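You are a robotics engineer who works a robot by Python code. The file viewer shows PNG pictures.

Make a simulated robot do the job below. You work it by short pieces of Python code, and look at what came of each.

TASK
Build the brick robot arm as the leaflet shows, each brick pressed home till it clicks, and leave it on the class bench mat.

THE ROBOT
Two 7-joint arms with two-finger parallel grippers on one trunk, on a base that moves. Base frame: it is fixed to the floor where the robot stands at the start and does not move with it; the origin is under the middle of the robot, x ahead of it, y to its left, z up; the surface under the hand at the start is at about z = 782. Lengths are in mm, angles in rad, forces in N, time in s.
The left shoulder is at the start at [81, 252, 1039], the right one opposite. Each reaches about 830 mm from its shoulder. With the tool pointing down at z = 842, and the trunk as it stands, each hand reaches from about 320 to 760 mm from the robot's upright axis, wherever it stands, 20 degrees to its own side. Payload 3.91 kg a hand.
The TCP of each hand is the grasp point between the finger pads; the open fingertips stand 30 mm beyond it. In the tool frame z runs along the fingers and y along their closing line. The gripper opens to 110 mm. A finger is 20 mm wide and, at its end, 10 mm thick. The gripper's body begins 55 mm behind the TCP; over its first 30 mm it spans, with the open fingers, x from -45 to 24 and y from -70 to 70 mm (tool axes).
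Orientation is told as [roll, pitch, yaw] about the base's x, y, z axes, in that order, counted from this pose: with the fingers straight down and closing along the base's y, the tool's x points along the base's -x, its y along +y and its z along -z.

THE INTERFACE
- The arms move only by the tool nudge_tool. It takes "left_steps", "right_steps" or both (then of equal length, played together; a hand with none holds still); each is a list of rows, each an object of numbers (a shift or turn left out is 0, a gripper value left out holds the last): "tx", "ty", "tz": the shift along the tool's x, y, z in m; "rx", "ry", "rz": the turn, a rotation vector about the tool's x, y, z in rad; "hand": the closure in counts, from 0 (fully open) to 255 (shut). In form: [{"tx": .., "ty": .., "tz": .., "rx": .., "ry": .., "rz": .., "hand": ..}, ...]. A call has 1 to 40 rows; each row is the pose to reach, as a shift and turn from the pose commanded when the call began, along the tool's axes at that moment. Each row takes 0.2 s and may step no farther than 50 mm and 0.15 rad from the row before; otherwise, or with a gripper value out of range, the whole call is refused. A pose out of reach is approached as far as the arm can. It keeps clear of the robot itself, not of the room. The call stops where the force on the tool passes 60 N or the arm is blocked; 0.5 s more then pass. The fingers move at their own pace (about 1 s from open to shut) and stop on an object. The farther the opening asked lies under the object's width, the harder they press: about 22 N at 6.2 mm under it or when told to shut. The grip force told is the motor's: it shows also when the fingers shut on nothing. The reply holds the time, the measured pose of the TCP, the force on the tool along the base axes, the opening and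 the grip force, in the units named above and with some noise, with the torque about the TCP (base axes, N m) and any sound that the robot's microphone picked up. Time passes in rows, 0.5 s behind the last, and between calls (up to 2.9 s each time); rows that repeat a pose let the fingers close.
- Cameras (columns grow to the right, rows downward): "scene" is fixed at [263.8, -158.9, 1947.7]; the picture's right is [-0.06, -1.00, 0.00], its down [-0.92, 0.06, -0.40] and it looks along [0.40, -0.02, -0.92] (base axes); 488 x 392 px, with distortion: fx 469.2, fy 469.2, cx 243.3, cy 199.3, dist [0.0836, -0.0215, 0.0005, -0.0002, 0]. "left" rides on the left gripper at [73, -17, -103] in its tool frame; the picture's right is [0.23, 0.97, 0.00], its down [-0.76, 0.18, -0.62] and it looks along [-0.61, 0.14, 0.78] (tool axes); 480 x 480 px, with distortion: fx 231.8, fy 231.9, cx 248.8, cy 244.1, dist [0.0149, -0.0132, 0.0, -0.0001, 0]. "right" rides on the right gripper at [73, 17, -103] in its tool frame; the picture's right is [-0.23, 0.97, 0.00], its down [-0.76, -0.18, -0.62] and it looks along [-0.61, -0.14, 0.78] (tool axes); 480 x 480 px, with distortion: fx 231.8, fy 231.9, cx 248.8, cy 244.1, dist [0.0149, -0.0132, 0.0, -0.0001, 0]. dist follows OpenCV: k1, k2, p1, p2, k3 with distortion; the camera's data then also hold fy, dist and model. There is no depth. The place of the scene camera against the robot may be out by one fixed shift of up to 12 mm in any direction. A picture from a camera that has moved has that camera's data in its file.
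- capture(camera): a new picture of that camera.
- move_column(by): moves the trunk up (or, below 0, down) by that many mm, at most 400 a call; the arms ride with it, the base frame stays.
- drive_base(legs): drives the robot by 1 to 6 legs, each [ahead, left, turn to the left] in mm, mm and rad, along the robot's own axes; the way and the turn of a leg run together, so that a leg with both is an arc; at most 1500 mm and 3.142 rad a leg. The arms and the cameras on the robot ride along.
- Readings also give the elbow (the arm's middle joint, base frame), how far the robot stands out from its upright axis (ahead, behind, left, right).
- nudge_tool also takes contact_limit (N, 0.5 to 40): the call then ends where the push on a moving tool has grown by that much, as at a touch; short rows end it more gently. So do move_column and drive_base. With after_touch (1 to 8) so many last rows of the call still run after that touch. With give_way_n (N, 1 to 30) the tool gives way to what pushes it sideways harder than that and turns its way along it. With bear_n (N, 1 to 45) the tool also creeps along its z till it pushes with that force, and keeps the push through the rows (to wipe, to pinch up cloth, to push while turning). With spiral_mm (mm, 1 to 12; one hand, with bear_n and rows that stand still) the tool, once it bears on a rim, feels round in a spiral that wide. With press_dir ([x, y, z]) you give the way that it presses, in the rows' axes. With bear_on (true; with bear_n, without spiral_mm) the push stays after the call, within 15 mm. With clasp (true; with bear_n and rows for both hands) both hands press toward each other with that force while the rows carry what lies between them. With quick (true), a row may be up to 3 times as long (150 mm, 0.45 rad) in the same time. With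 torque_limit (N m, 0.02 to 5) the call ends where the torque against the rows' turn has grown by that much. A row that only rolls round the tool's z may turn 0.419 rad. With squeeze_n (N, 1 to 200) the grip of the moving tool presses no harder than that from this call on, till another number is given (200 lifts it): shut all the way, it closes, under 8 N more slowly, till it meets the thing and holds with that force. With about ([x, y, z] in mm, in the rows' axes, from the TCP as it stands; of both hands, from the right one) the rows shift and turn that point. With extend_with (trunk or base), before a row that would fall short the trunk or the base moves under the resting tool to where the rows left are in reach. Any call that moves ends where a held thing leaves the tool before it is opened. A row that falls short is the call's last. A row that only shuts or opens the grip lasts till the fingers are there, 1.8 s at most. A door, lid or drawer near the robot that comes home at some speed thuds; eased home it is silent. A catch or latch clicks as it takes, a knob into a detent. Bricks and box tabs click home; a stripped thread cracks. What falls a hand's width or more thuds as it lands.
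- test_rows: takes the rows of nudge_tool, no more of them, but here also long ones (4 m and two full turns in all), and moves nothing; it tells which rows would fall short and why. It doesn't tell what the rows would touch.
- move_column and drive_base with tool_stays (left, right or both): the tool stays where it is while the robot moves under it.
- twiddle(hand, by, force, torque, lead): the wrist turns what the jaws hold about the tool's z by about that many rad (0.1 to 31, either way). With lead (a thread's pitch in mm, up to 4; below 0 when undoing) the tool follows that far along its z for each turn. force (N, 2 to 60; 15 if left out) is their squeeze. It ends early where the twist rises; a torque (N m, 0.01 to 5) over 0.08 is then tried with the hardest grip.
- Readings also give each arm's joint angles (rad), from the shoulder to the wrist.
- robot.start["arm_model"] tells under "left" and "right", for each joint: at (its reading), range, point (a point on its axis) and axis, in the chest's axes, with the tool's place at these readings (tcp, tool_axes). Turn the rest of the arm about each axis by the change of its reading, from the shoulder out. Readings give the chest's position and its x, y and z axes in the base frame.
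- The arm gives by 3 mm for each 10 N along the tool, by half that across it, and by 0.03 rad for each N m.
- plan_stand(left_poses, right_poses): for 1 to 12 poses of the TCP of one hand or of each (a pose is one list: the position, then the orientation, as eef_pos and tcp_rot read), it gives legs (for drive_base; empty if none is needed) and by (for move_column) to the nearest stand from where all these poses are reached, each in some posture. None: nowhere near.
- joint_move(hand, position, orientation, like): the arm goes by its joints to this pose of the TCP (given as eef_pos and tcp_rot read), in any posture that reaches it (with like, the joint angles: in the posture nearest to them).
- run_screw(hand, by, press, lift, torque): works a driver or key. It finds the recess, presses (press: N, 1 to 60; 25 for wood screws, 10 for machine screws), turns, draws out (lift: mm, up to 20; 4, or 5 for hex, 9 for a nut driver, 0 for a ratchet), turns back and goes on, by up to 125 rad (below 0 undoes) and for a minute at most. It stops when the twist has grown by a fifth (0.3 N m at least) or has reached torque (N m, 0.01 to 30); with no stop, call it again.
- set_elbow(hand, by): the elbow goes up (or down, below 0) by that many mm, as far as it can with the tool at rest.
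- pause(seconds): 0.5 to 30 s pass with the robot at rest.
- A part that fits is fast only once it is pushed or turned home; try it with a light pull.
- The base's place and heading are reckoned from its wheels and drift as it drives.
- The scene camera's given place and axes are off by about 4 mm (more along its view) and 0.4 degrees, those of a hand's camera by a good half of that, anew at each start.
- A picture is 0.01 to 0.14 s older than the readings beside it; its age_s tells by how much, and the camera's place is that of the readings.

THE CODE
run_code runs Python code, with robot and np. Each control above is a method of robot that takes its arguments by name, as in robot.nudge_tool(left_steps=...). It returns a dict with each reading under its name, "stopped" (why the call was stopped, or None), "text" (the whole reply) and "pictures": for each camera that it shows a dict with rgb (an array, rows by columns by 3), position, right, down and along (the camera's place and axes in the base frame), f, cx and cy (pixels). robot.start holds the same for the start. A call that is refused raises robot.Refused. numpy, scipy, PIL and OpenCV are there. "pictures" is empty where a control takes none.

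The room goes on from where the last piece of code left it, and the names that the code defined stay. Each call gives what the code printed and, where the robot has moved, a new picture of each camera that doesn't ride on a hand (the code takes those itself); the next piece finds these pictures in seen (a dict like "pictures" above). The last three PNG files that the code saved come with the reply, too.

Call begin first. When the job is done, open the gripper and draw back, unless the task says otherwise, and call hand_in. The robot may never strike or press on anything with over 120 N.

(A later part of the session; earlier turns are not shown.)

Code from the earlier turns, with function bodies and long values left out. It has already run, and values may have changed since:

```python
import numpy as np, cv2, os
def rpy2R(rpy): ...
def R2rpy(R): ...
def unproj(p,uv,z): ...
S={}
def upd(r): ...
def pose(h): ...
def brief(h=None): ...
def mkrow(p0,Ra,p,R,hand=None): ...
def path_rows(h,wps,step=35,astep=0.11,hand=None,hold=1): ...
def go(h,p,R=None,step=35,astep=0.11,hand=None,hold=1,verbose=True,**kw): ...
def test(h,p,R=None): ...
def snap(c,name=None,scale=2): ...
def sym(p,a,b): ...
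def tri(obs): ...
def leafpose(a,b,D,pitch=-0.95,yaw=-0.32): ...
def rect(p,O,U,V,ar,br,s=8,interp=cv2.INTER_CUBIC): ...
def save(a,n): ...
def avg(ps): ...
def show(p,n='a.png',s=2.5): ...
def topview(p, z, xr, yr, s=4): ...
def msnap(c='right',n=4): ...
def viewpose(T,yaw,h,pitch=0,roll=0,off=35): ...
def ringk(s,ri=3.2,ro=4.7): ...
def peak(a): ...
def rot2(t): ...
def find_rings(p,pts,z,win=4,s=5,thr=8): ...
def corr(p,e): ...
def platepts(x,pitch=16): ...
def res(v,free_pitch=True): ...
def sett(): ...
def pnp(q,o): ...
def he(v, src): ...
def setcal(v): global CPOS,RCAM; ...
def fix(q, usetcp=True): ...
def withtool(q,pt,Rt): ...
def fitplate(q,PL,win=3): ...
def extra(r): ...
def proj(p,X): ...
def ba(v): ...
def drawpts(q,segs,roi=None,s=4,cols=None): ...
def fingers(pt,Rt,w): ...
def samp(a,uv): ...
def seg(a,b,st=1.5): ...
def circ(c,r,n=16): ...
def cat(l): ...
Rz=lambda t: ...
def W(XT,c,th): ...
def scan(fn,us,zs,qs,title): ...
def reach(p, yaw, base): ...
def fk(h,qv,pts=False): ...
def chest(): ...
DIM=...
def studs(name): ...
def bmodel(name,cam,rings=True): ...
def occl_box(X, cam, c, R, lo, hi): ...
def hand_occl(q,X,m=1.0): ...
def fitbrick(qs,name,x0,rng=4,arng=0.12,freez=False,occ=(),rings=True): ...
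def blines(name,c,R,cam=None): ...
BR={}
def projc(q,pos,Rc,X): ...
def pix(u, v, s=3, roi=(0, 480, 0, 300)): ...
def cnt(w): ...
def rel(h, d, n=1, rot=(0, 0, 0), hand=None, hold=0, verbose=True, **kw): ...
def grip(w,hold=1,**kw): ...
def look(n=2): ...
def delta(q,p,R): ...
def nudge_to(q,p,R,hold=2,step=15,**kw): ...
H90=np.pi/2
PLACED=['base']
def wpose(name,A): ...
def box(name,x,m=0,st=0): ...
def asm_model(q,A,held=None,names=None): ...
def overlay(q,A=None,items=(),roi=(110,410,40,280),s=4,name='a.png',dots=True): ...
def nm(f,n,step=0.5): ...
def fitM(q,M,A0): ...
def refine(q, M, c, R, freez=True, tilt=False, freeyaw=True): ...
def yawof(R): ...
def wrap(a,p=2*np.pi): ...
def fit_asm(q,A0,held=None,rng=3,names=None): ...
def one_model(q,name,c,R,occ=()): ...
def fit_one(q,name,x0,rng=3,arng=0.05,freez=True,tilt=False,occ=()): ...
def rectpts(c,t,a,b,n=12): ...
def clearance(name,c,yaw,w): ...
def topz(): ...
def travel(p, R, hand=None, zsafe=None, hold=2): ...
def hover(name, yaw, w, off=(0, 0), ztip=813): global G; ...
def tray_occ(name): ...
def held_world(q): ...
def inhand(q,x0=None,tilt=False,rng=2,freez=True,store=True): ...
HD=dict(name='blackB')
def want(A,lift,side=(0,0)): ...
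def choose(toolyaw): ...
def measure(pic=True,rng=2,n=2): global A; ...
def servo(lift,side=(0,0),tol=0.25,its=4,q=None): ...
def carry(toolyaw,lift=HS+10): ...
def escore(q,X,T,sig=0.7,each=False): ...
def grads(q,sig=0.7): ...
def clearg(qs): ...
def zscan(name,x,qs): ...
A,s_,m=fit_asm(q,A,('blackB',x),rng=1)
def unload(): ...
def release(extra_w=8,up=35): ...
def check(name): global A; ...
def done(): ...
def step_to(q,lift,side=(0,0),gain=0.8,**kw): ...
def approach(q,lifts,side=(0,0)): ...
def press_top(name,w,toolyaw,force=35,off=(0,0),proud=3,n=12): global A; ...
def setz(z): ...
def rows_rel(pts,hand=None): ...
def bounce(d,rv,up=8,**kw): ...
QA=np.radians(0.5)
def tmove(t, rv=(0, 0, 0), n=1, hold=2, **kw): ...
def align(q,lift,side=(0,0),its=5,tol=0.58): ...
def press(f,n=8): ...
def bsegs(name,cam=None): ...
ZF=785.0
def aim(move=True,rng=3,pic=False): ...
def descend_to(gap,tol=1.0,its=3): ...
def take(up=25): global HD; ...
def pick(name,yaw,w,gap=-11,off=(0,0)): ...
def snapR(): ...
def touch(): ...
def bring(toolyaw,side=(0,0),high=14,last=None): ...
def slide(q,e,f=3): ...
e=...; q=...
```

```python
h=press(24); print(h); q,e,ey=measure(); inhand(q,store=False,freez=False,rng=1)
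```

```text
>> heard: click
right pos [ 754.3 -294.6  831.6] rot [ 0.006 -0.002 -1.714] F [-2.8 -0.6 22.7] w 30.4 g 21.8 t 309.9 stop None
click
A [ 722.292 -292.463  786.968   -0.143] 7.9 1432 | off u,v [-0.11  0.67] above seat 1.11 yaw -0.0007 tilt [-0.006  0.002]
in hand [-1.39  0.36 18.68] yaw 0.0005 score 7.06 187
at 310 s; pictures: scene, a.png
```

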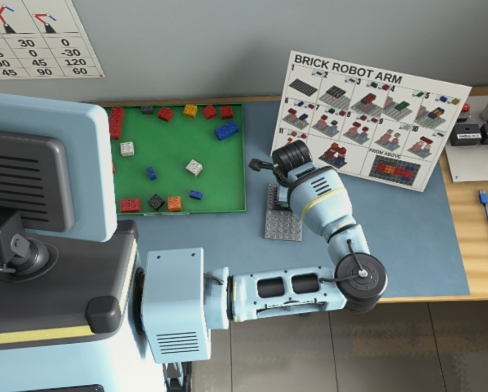

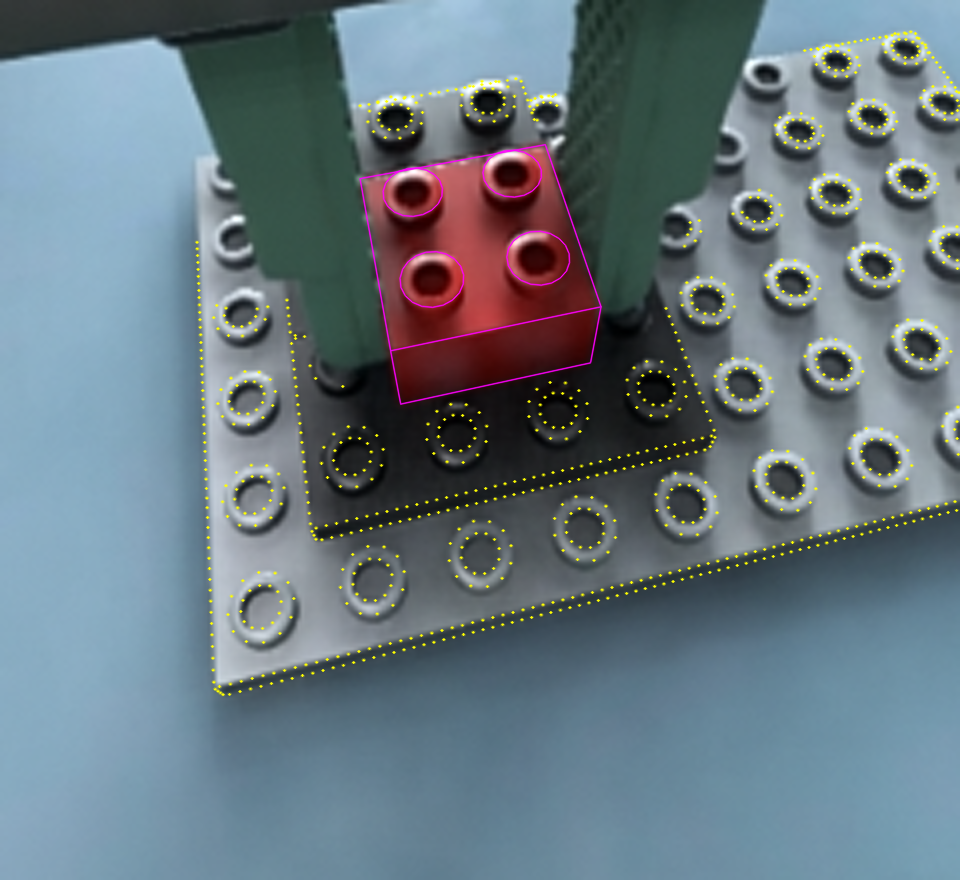

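```python
release(extra_w=6,up=30); q=done()
ZF=784.6
def gpose(x,ztip):
    yaw=x[3]+G['k']*H90; R=rpy2R([0,-G['tilt'],yaw])
    return np.r_[x[:2]+rot2(yaw)@G['off'],ztip]-30*R[:,2],R
def hover(name,yaw,w,off=(0,0),ztip=820,tilt=0):
    global G
    x=BR[name]; G=dict(name=name,k=np.round((yaw-x[3])/H90),off=np.array(off,float),w=w,tilt=tilt)
    p,R=gpose(x,ztip); print('wall gap',wallgap(p,R))
    if tilt:
        travel(p+[-70,0,25],R,hand=cnt(w),hold=0); go('right',p+[0,0,10],R,step=15,hold=0,verbose=False); go('right',p,R,hold=2)
    else: travel(p,R,hand=cnt(w),hold=4)
    return aim()
def wallgap(p,R):
    P=[(x,y,z) for x in(-45,24) for y in(-70,70) for z in(-55,-85)]+[(x,y,-130) for x in(-50,50) for y in(-60,60)]+[(60*np.cos(a),60*np.sin(a),z) for a in np.arange(0,6.3,.5) for z in(-160,-240)]+[(100,0,-110),(100,35,-110)]
    X=np.array(P)@R.T+p
    return round(float(np.min(1097+0.033*X[:,1]-X[:,0])),1)
def aim(move=True,rng=3,pic=False):
    name=G['name']; x0=BR[name].copy(); x0[2]=ZF+DIM[name][2]
    q=look(); x,s_,n=fit_one(q,name,x0,rng=rng,occ=tray_occ(name),freez=False); BR[name]=x
    pt,Rt=q['tool']; tip=pt+30*Rt[:,2]; p,R=gpose(x,tip[2])
    G['gap']=tip[2]-x[2]; G['q']=q; G['d']=delta(q,p,R)
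    print(name,x.round(2),round(s_,1),n,'delta',G['d'][0][:2].round(1),G['d'][1].round(3),'gap',round(G['gap'],1),clearance(name,tip,R2rpy(Rt)[2],G['w']))
    if pic: overlay(q,None,[(name,x)],roi=(150,350,90,270),s=5,name='b.png')
    return q
q=hover('greyB',-0.06,39,tilt=0.35); overlay(q,None,[('greyB',BR['greyB'])],roi=(120,380,90,300),s=4,name='b.png')
```

```text
right pos [ 754.4 -295.   831.6] rot [ 0.    -0.002 -1.714] F [0.8 1.7 1.7] w 30.4 g 21.9 t 311.4 stop None
right pos [ 754.5 -295.2  863.1] rot [ 0.    -0.002 -1.714] F [-0.8  0.9  0.1] w 36.8 g 0.0 t 314.0 stop None
A [ 722.5   -293.113  786.758   -0.144] | redA off [ 0.15  0.05 -0.21] yaw -0.0006 tilt [0.004 0.004] 7.6 220
wall gap 25.5
right pos [977.5  75.1 870.5] rot [ 0.002 -0.35  -0.064] F [0.3 0.5 0. ] w 39.1 g 0.0 t 318.1 stop None
right pos [1050.6   77.3  849.5] rot [-0.006 -0.351 -0.062] F [ 0.   0.  -0.5] w 39.1 g 0.0 t 320.3 stop None
greyB [1059.43   75.63  803.8     1.51] 4.7 174 delta [-0.7 -1.1] [ 0.007  0.001 -0.002] gap 17.2 [(1.3, 'wall'), (8.8, 'redB')]
at 320 s; pictures: scene, a.png, b.png
```

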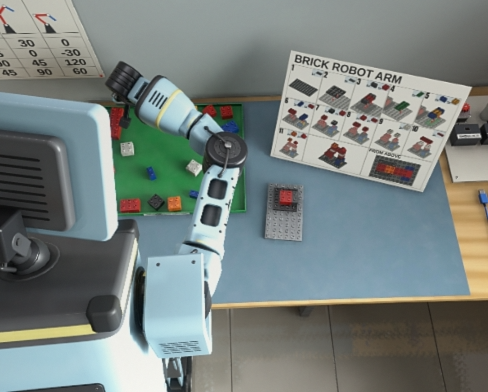

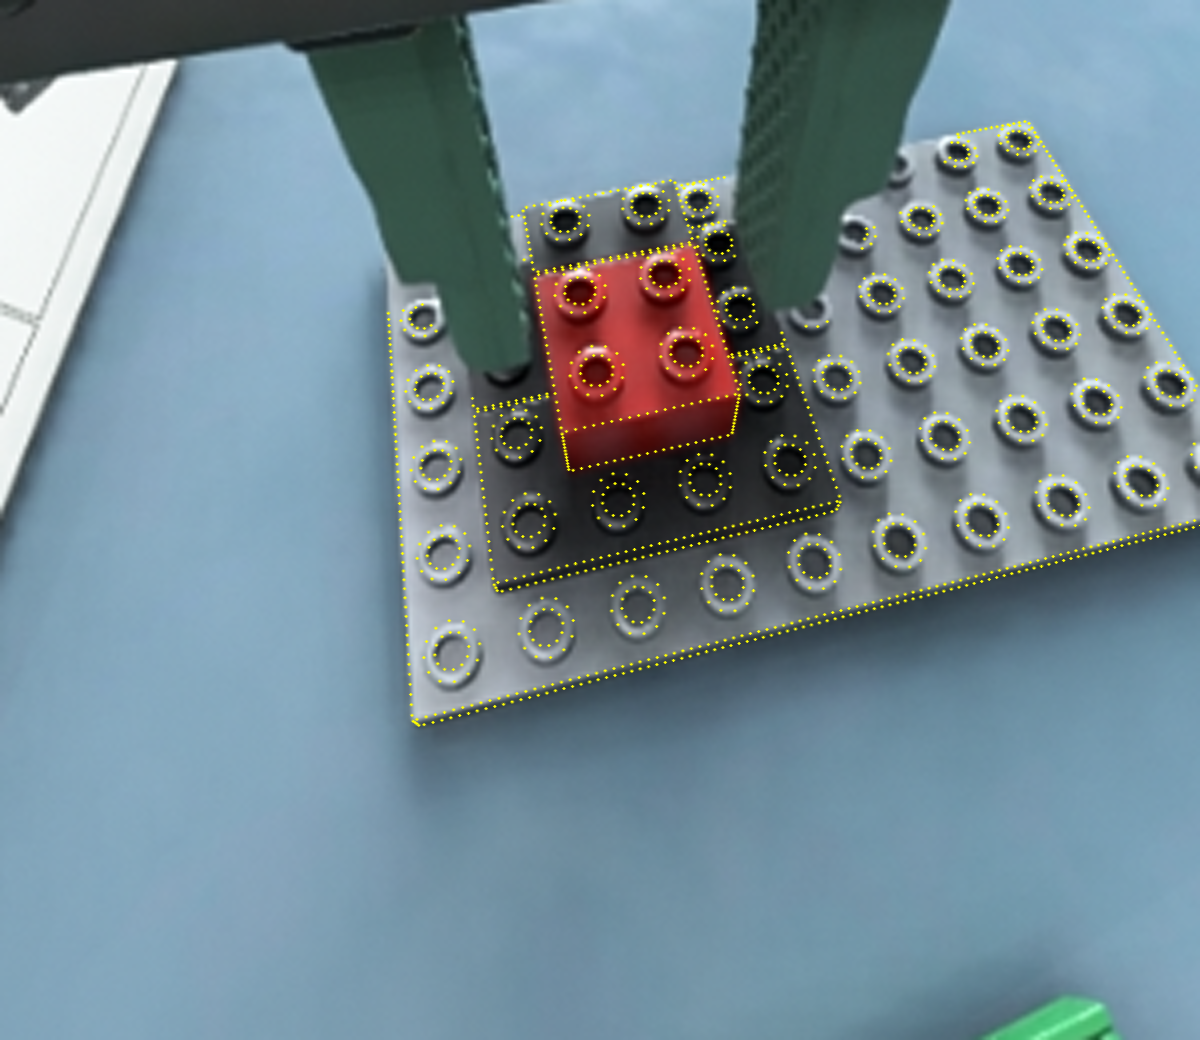

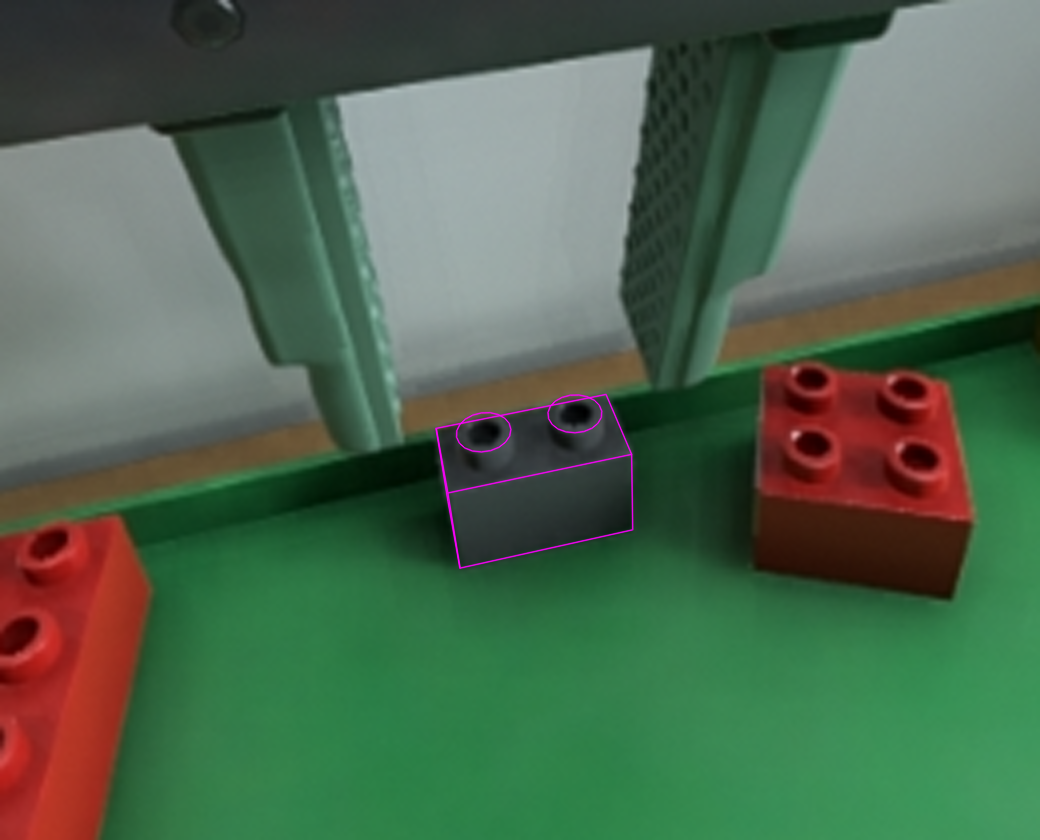

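```python
def relocate(dest,gap=-9,newyaw=None):
    name=G['name']
    descend_to(9,tol=2); descend_to(gap)
    x=BR[name].copy(); grip(0,hold=2)
    assert S['right_width']>20
    rel('right',[-3,0,30],n=4,hold=1,verbose=False)
    d=np.r_[np.array(dest)-x[:2]+[3,0],0]; dy=0 if newyaw is None else wrap(newyaw-R2rpy(pose('right')[1])[2])
    p,R=pose('right'); tip=p+30*R[:,2]; Rn=Rz(dy)@R
    go('right',tip+d-30*Rn[:,2],Rn,step=25,astep=0.1,hold=1,verbose=False)
    rel('right',[0,0,-23],n=4,hold=0,verbose=False)
    rel('right',[0,0,-11],n=11,contact_limit=2.5)
    grip(G['w'],hold=2,verbose=False); rel('right',[0,0,32],n=4,hold=2,verbose=False)
    BR[name]=np.r_[dest,x[2],x[3]+dy]; return aim(rng=4,pic=True)
def take(up=25):
    global HD
    name=G['name']; grip(0,hold=2); HD=dict(name=name)
    q=look(3); inhand(q,BR[name],freez=False); zf=HD['c'][2]; inhand(q); z1=HD['c'][2]
    tmove([0,0,-up],n=4); brief('right')
    q=look(3); inhand(q,tilt=True,store=False); inhand(q); z2=HD['c'][2]
    zv=(z1+z2)/2; setz(0.6*zf+0.4*np.clip(zv,zf-2,zf+2)); x=inhand(q,freez=False,rng=0)
    overlay(q,None,[(name,x)],roi=(150,350,90,270),s=5); return q
q=relocate((955,20))
q=pick('greyB',-0.06,41,off=(-4,0))
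```

```text
greyB [1059.17   75.26  803.8     1.53] 4.8 174 delta [-0.2 -0. ] [0.005 0.001 0.018] gap 9.6 [(1.9, 'wall'), (7.1, 'redB')]
greyB [1057.87   75.05  803.8     1.52] 4.6 152 delta [-0.6 -0.4] [-0.001  0.002 -0.017] gap -9.7 [(3.5, 'wall'), (7.3, 'redB')]
right pos [1048.2   76.4  822.6] rot [ 0.001 -0.353 -0.039] F [-0.2 -1.4 -0.4] w 30.5 g 22.2 t 324.5 stop None
right pos [944.9  20.6 822.5] rot [ 0.001 -0.353 -0.039] F [0.4 0.  0.7] w 30.5 g 22.0 t 331.2 stop stopped in row 10 (right hand): the force on the tool changed by as much as was asked; the commanded pose now lies on the row's line, as far along as the tool got
   >> stopped in row 10 (right hand): the force on the tool changed by as much as was asked; the commanded pose now lies on the row's line, as far along as the tool got
greyB [953.61  19.95 803.8    1.54] 6.2 174 delta [-0.9 -0.3] [-0.001  0.001  0.006] gap 22.3 [(58.4, 'redB'), (64.1, 'whiteA')]
wall gap 88.6
right pos [950.2  22.1 849.9] rot [ 0.     0.    -0.036] F [0.4 0.6 0.3] w 40.6 g 0.2 t 335.5 stop None
greyB [954.43  21.03 803.8    1.53] 5.2 174 delta [ 0.5 -0.7] [ 0.001  0.    -0.006] gap 16.0 [(61.0, 'whiteA'), (62.6, 'redB')]
greyB [954.17  20.25 803.8    1.53] 5.1 174 delta [-1.1 -0.4] [ 0.001 -0.001  0.009] gap 8.7 [(61.8, 'redB'), (62.1, 'whiteA')]
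greyB [954.7   19.92 803.8    1.53] 4.9 174 delta [-1.3  0. ] [ 0.002 -0.    -0.002] gap -11.2 [(61.2, 'redB'), (63.0, 'whiteA')]
greyB [953.7   20.08 803.8    1.53] 4.8 174 delta [-0.4 -0.2] [ 0.001 -0.    -0.003] gap -12.5 [(62.4, 'whiteA'), (62.8, 'redB')]
greyB [954.13  20.68 803.8    1.53] 4.8 174 delta [-0.7 -0.1] [-0.    -0.001 -0.004] gap -11.8 [(62.0, 'redB'), (62.0, 'whiteA')]
right pos [950.9  21.9 821.5] rot [-0.001  0.    -0.035] F [-1.2 -0.1  0.3] w 30.4 g 21.8 t 341.3 stop None
in hand [-3.36  0.35 18.24] yaw 1.5594 score 4.49 124 
in hand [-3.95  0.22 19.2 ] yaw 1.5617 score 4.54 122 
right pos [949.9  21.8 846.9] rot [-0.001  0.    -0.035] F [-1.   0.   0.1] w 30.4 g 21.9 t 342.6 stop None
in hand [-3.81  0.26 19.02] yaw 1.5718 score 5.18 109 ('tilt', array([-0.008, -0.012, -1.   ]))
in hand [-3.74  0.25 18.93] yaw 1.5641 score 5.17 109 
in hand [-3.52  0.29 18.57] yaw 1.5653 score 5.17 109
at 343 s; pictures: scene, b.png, a.png
```

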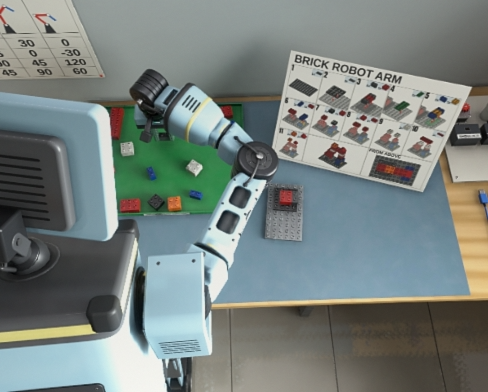

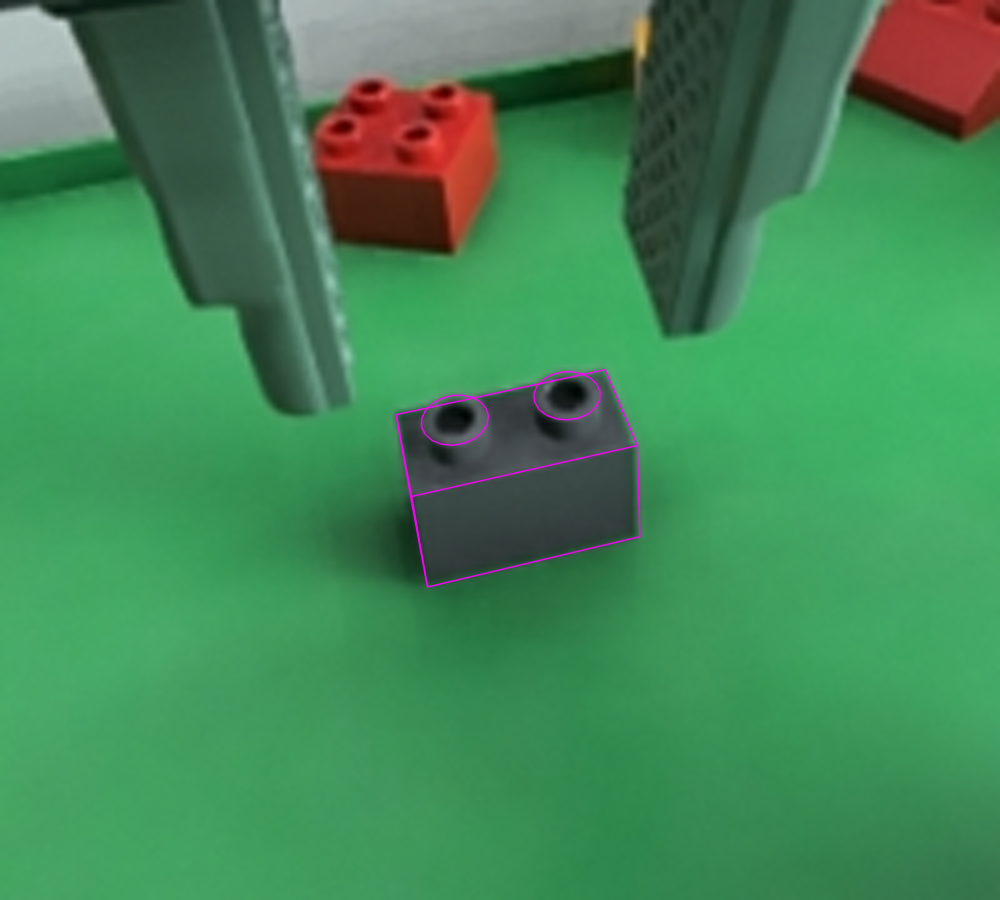

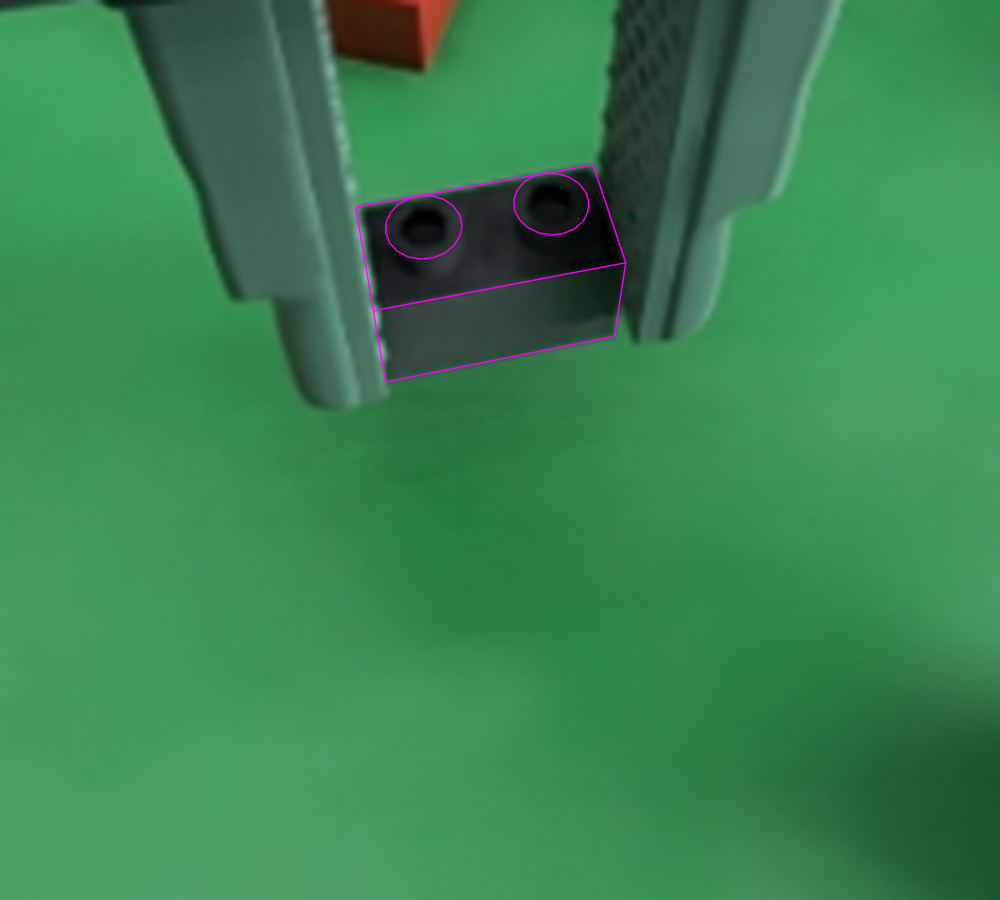

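```python
q=bring(-1.72,side=(0,1.5),high=29,last=(0,0.2))
q,e,ey=touch()
```

```text
right pos [ 758.1 -271.7  861. ] rot [ 0.    -0.002 -1.715] F [ 0.5 -0.2  0. ] w 30.4 g 22.0 t 346.9 stop None
A [ 722.009 -292.862  787.942   -0.141] 7.9 1317 | off u,v [ 0.27 -1.71] above seat 29.07 yaw -0.0034 tilt [0.    0.002]
in hand [-3.63  0.44 18.57] yaw 1.5646 score 6.14 127 
   move [3. 0. 2.] [0. 0. 0.]
A [ 722.646 -293.145  787.093   -0.141] 8.1 1283 | off u,v [0.09 2.62] above seat 27.21 yaw -0.0026 tilt [0.    0.003]
   move [-1.  0.  0.] [0. 0. 0.]
A [ 722.684 -293.2    786.931   -0.141] 8.1 1294 | off u,v [0.14 1.44] above seat 27.2 yaw -0.0032 tilt [0.    0.002]
   move [ 0.  0. 16.] [0. 0. 0.]
A [ 722.745 -292.831  787.211   -0.142] 7.9 1155 | off u,v [-0.16  2.32] above seat 12.3 yaw -0.0021 tilt [0.    0.002]
   move [-2.  0.  5.] [0. 0. 0.]
A [ 722.437 -293.46   787.495   -0.142] 8.0 1143 | off u,v [0.04 0.19] above seat 6.31 yaw -0.0029 tilt [0.    0.002]
   >> stopped in row 6 (right hand): the force on the tool changed by as much as was asked; the commanded pose now lies on the row's line, as far along as the tool got
right pos [ 758.6 -270.   834.9] rot [ 0.    -0.002 -1.715] F [-0.6 -0.2  2.8] w 30.4 g 21.8 t 353.3 stop None
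A [ 722.636 -293.497  787.678   -0.142] 8.1 1097 | off u,v [0.04 0.51] above seat 3.6 yaw -0.0019 tilt [-0.     0.002]
at 353 s; pictures: scene, a.png
```

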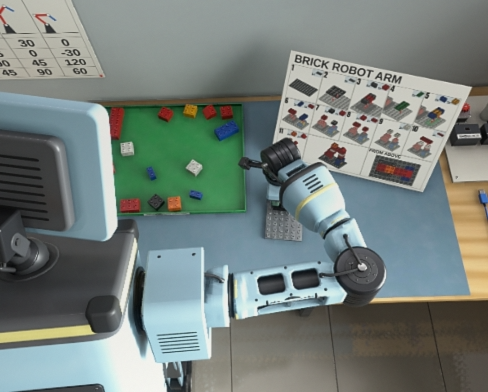

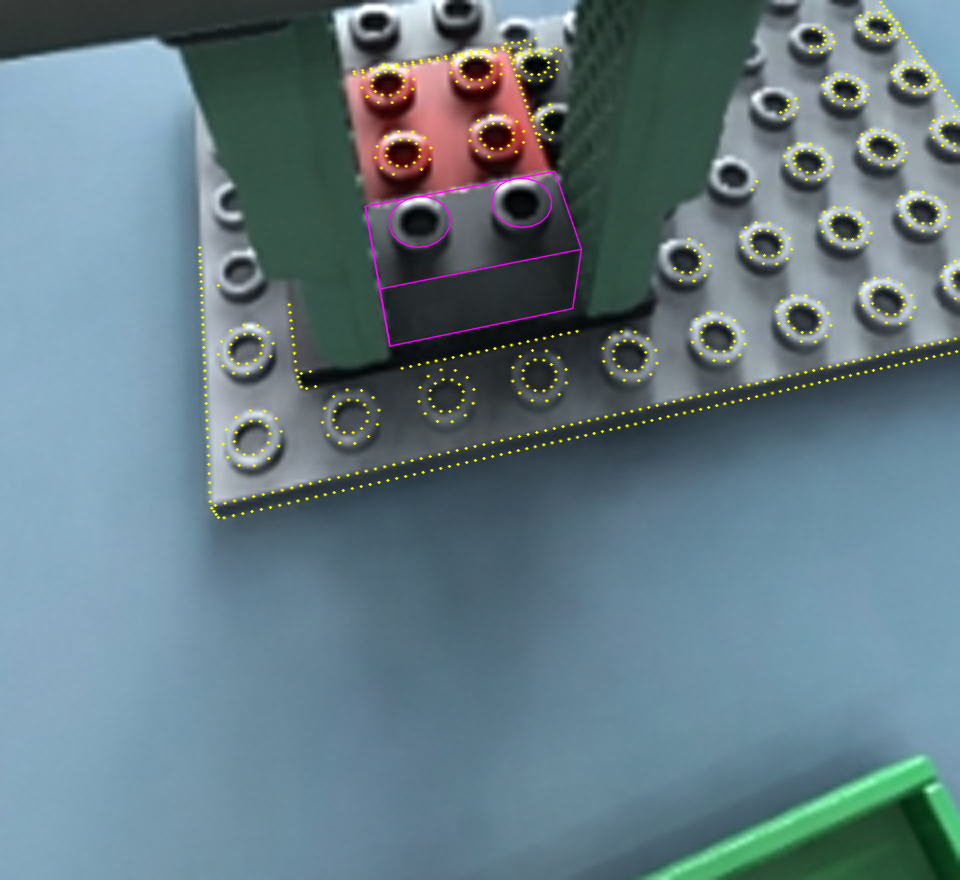

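```python
def finish(f,up=30):
    h=press(f); q,e,ey=measure()
    if h and 'click' in h:
        release(extra_w=6,up=up); done()
    else: inhand(q,store=False,tilt=True)
    return h,q,e
h,q,e=finish(18)
```

```text
>> heard: click
right pos [ 758.2 -269.2  832.8] rot [ 0.001 -0.004 -1.715] F [-2.7 -2.  18.6] w 30.4 g 22.1 t 355.1 stop None
A [ 722.368 -292.516  788.123   -0.143] 7.9 1043 | off u,v [0.04 0.57] above seat 0.68 yaw -0.0019 tilt [-0.002  0.004]
right pos [ 759.8 -269.9  833.8] rot [ 0.    -0.002 -1.715] F [-1.9  0.  -1.2] w 30.4 g 21.7 t 355.8 stop None
right pos [ 757.4 -270.6  862.5] rot [ 0.    -0.002 -1.715] F [0.2 1.3 0. ] w 36.7 g 0.1 t 358.2 stop None
A [ 723.237 -292.87   787.672   -0.143] | greyB off [0.17 0.41 0.67] yaw -0.0004 tilt [-0.003 -0.002] 5.8 152
at 358 s; pictures: scene, a.png
```

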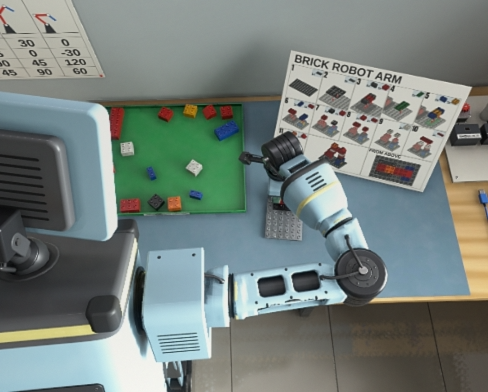

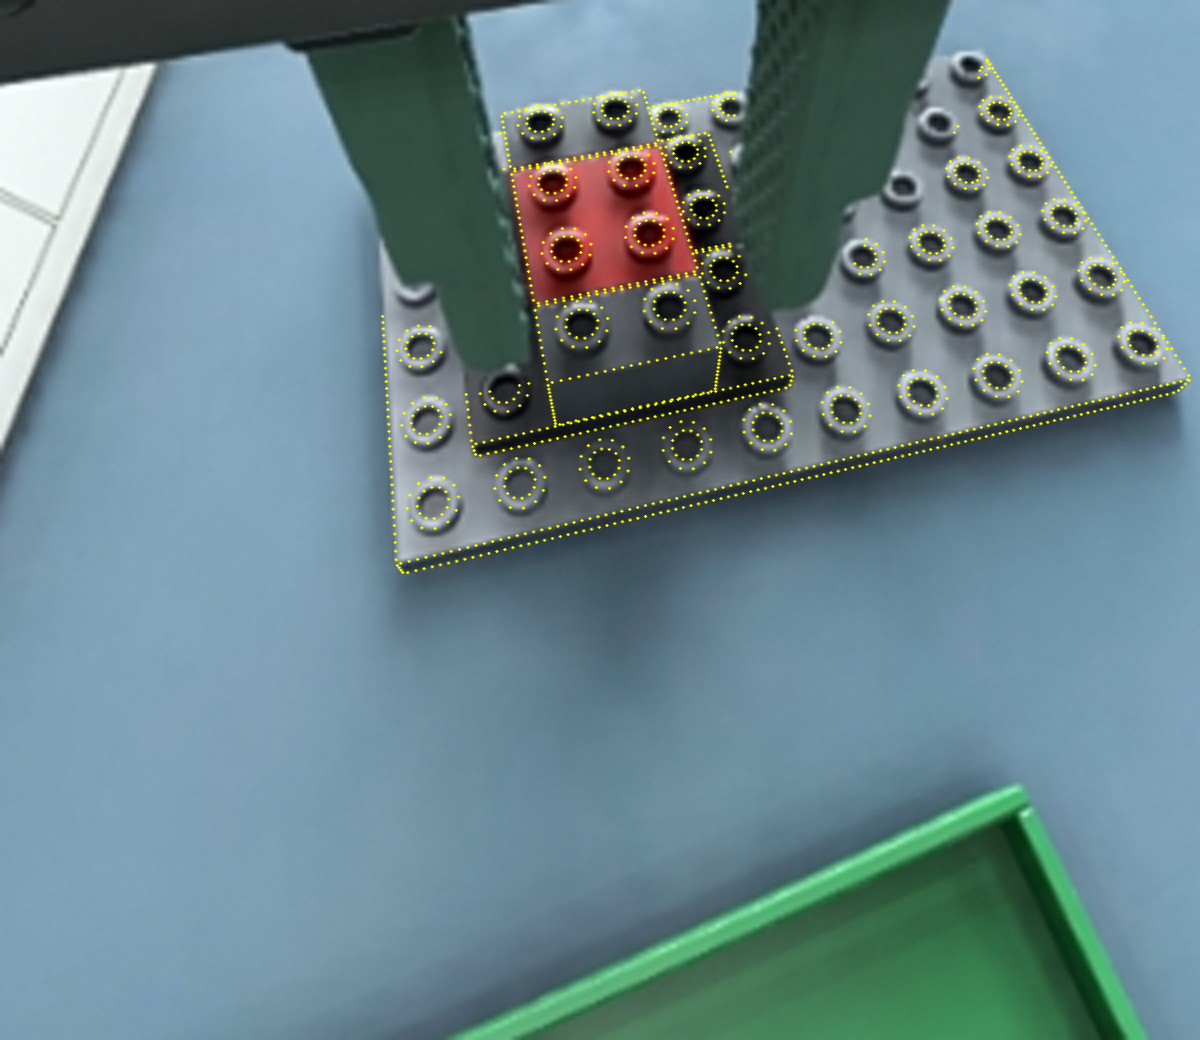

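```python
def unload():
    for i in range(5):
        f=S['right_contact_force'][2]
        if f<4: break
        tmove([0,0,-max(0.6,(f-2.5)/3.3)],n=2,hold=1)
    brief('right')
hover('green',-0.22,39,ztip=815); aim(pic=True)
descend_to(10,tol=2)
descend_to(-4.0,tol=0.7)
q=take()
```

```text
wall gap 254.9
right pos [788.7 191.5 842.4] rot [ 0.    -0.001 -0.224] F [ 0.3 -0.3  0.2] w 38.7 g 0.1 t 363.1 stop None
green [786.82 191.19 791.    -0.22] 6.0 387 delta [-1.   0.2] [-0.     0.     0.003] gap 22.1 [(4.7, 'wall'), (22.9, 'red23B')]
green [786.81 191.17 791.    -0.22] 6.0 387 delta [-1.   0.2] [-0.     0.     0.001] gap 22.1 [(4.7, 'wall'), (22.9, 'red23B')]
green [788.46 189.97 791.    -0.22] 5.5 387 delta [ 0. -0.] [0.    0.001 0.004] gap 11.8 [(5.6, 'wall'), (22.1, 'red23B')]
green [786.93 190.07 791.    -0.22] 5.4 387 delta [ 1.1 -0.2] [0.    0.    0.004] gap -4.6 [(5.5, 'wall'), (21.7, 'red23B')]
right pos [786.8 189.7 815.6] rot [ 0.    -0.001 -0.224] F [ 0.5 -0.1 -0.5] w 30.8 g 22.0 t 367.3 stop None
in hand [-1.    0.16 25.45] yaw 0.0014 score 5.3 321 
in hand [-1.51  0.06 26.44] yaw 0.0021 score 5.35 323 
right pos [787.8 190.2 843.7] rot [ 0.    -0.001 -0.224] F [0.1 0.  0.2] w 30.8 g 22.2 t 368.6 stop None
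in hand [-1.3   0.08 26.13] yaw 0.0027 score 5.47 310 ('tilt', array([-0.002, -0.006, -1.   ]))
in hand [-1.35  0.08 26.21] yaw 0.0017 score 5.47 310 
in hand [-1.14  0.12 25.8 ] yaw 0.0024 score 5.45 310
at 369 s; pictures: scene, b.png, a.png
```

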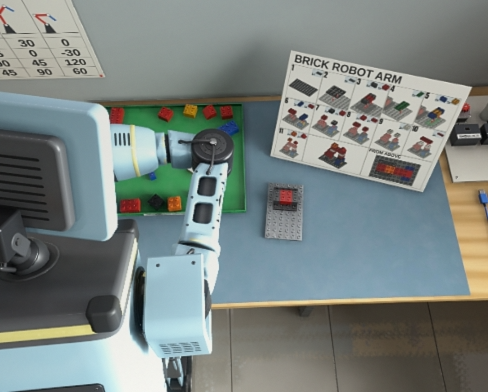

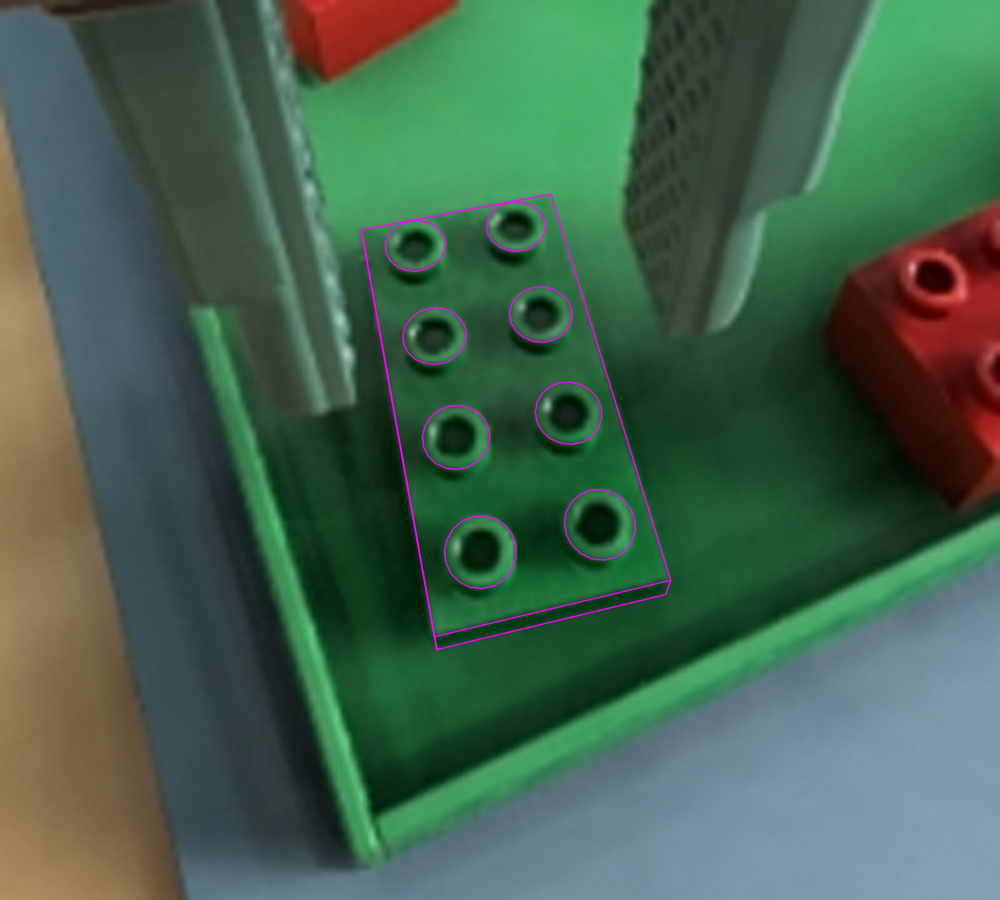

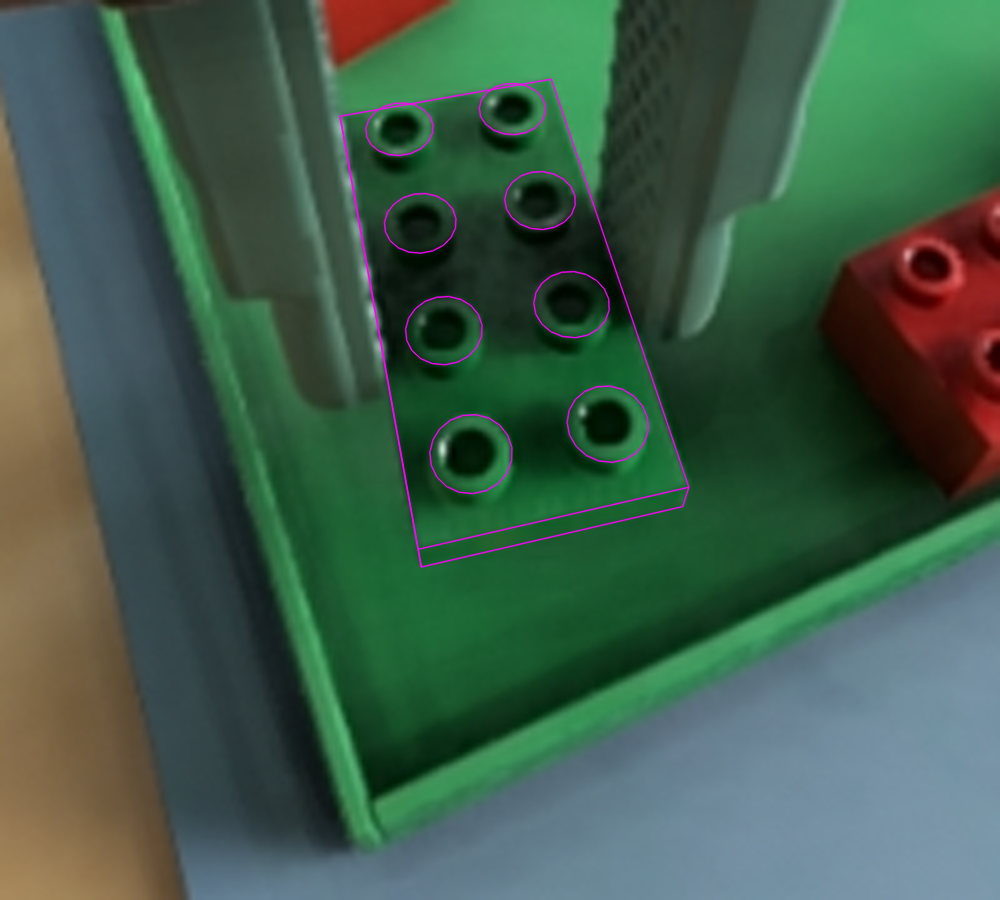

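```python
q=bring(-1.72)
inhand(q,store=False,tilt=True)
q,e,ey=touch()
```

```text
right pos [ 678.2 -281.7  831.6] rot [-0.001  0.001 -1.711] F [-0.2  0.4 -0.5] w 30.8 g 21.8 t 373.7 stop None
A [ 723.057 -292.926  787.476   -0.145] 7.4 1725 | off u,v [2.11 3.34] above seat 12.0 yaw 0.0045 tilt [ 0.001 -0.002]
in hand [-1.39  0.27 25.8 ] yaw -0.0007 score 7.24 325 
   move [-3. -2.  5.] [0. 0. 0.]
A [ 723.46  -293.026  787.088   -0.144] 7.3 1757 | off u,v [-0.65 -1.06] above seat 7.03 yaw 0.0044 tilt [ 0.001 -0.002]
   move [1. 1. 0.] [0. 0. 0.]
A [ 723.437 -292.981  787.142   -0.144] 7.4 1755 | off u,v [-0.57 -0.95] above seat 7.07 yaw 0.0046 tilt [ 0.001 -0.002]
   move [1. 0. 0.] [0. 0. 0.]
A [ 723.581 -292.155  787.567   -0.145] 7.5 1749 | off u,v [ 0.43 -0.84] above seat 7.05 yaw 0.0047 tilt [ 0.001 -0.001]
   move [1. 0. 0.] [0. 0. 0.]
A [ 722.339 -292.952  787.679   -0.144] 7.4 1746 | off u,v [-0.64  0.17] above seat 7.05 yaw 0.0042 tilt [ 0.001 -0.002]
   move [0. 1. 0.] [0. 0. 0.]
A [ 723.735 -293.375  787.389   -0.144] 7.5 1737 | off u,v [0.29 0.22] above seat 7.02 yaw 0.0044 tilt [ 0.    -0.002]
in hand [-1.65  0.21 26.24] yaw -0.0004 score 7.34 325 ('tilt', array([ 0.005,  0.004, -1.   ]))
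   >> stopped in row 6 (right hand): the force on the tool changed by as much as was asked; the commanded pose now lies on the row's line, as far along as the tool got
right pos [ 676.4 -286.   823.7] rot [-0.001  0.001 -1.711] F [-0.3 -1.   2.9] w 30.8 g 22.0 t 379.9 stop None
A [ 724.128 -294.059  787.936   -0.138] 7.6 1752 | off u,v [-0.15  0.49] above seat 3.83 yaw -0.0022 tilt [ 0.001 -0.   ]
at 380 s; pictures: scene, a.png
```

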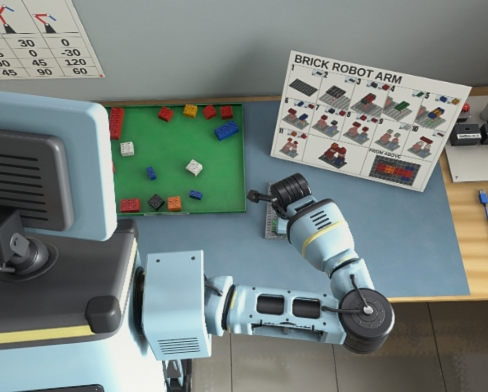

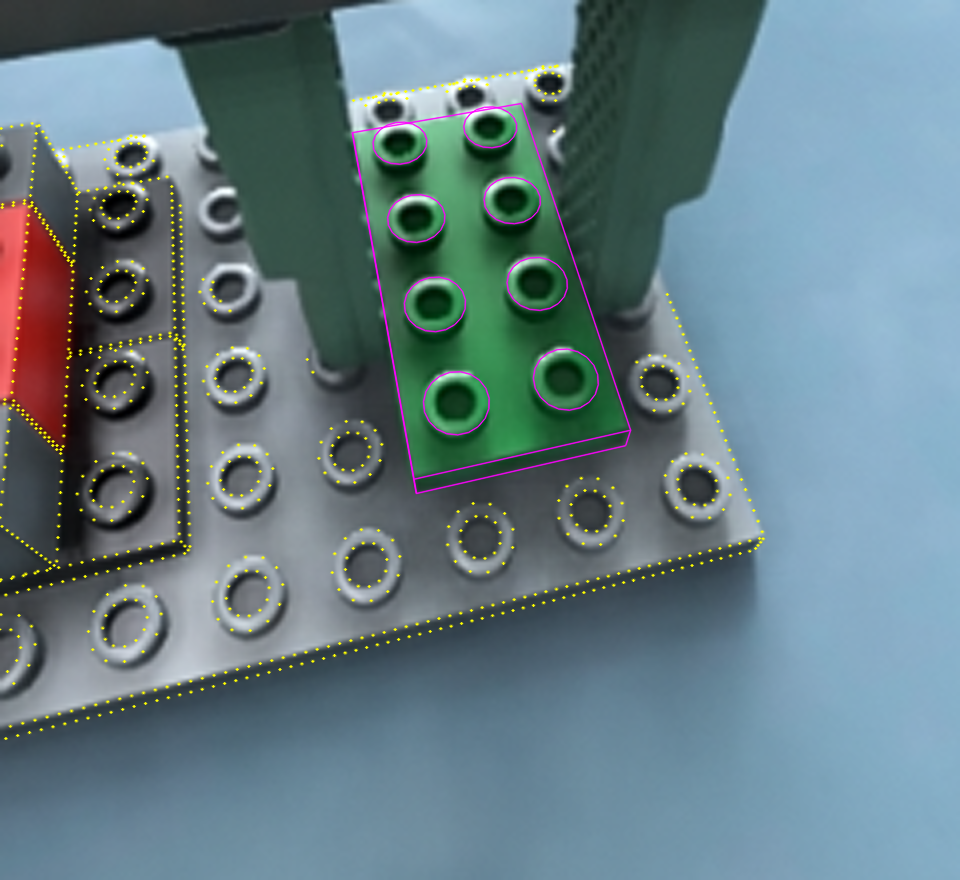

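```python
h=press(12,n=6); q,e,ey=measure(pic=False)
release(extra_w=6,up=16); PLACED.append('green'); BR.pop('green')
q=look(); A,_,_=fit_asm(q,A); x0=wpose('green',A)
x,s2,n,up=fit_one(q,'green',x0+[0,0,2.8,0],rng=0,tilt=True); dd=Rz(A[3]).T@(x[:3]-x0[:3]); print(dd.round(2),round(x[3]-x0[3],4),up.round(3),s2)
if np.abs(dd[:2]).max()<0.9:
    print(press_top('green',6,-1.72))
    unload(); tmove([0,0,-25],n=3); q=check('green')
```

```text
right pos [ 676.4 -286.   823.3] rot [ 0.001  0.    -1.711] F [-1.6 -1.  10.1] w 30.8 g 22.4 t 381.3 stop None
A [ 724.119 -294.049  787.976   -0.138] 7.5 1761 | off u,v [-0.12  0.44] above seat 3.43 yaw -0.0018 tilt [-0.001  0.001]
right pos [ 676.4 -286.2  823.4] rot [-0.001  0.001 -1.711] F [-0.6  0.9  0.3] w 30.8 g 22.2 t 382.8 stop None
right pos [ 678.2 -285.7  838.8] rot [-0.001  0.001 -1.709] F [ 0.8 -0.3  0.5] w 37.1 g 0.0 t 385.1 stop None
[-0.01  0.15  3.35] 0.0008 [ 0.003 -0.     1.   ] 7.241630622450256
d [-0.82 -1.5  -2.61]
d [ 1.47 -0.25 -3.03]
   >> stopped in row 3 (right hand): the force on the tool changed by as much as was asked; the commanded pose now lies on the row's line, as far along as the tool got
right pos [ 676.3 -286.8  828.7] rot [ 0.004 -0.002 -1.71 ] F [-4.6 -2.9 37.3] w 6.2 g 0.5 t 392.2 stop None
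   >> heard: click
click
right pos [ 676.4 -286.9  828.8] rot [ 0.002  0.001 -1.71 ] F [0.  0.6 3.8] w 6.2 g 0.7 t 394.3 stop None
A [ 723.619 -293.236  787.701   -0.137] | green off [-0.1   0.61  0.93] yaw -0.0076 tilt [ 0.013 -0.015] 7.2 220
at 395 s; pictures: scene, a.png
```

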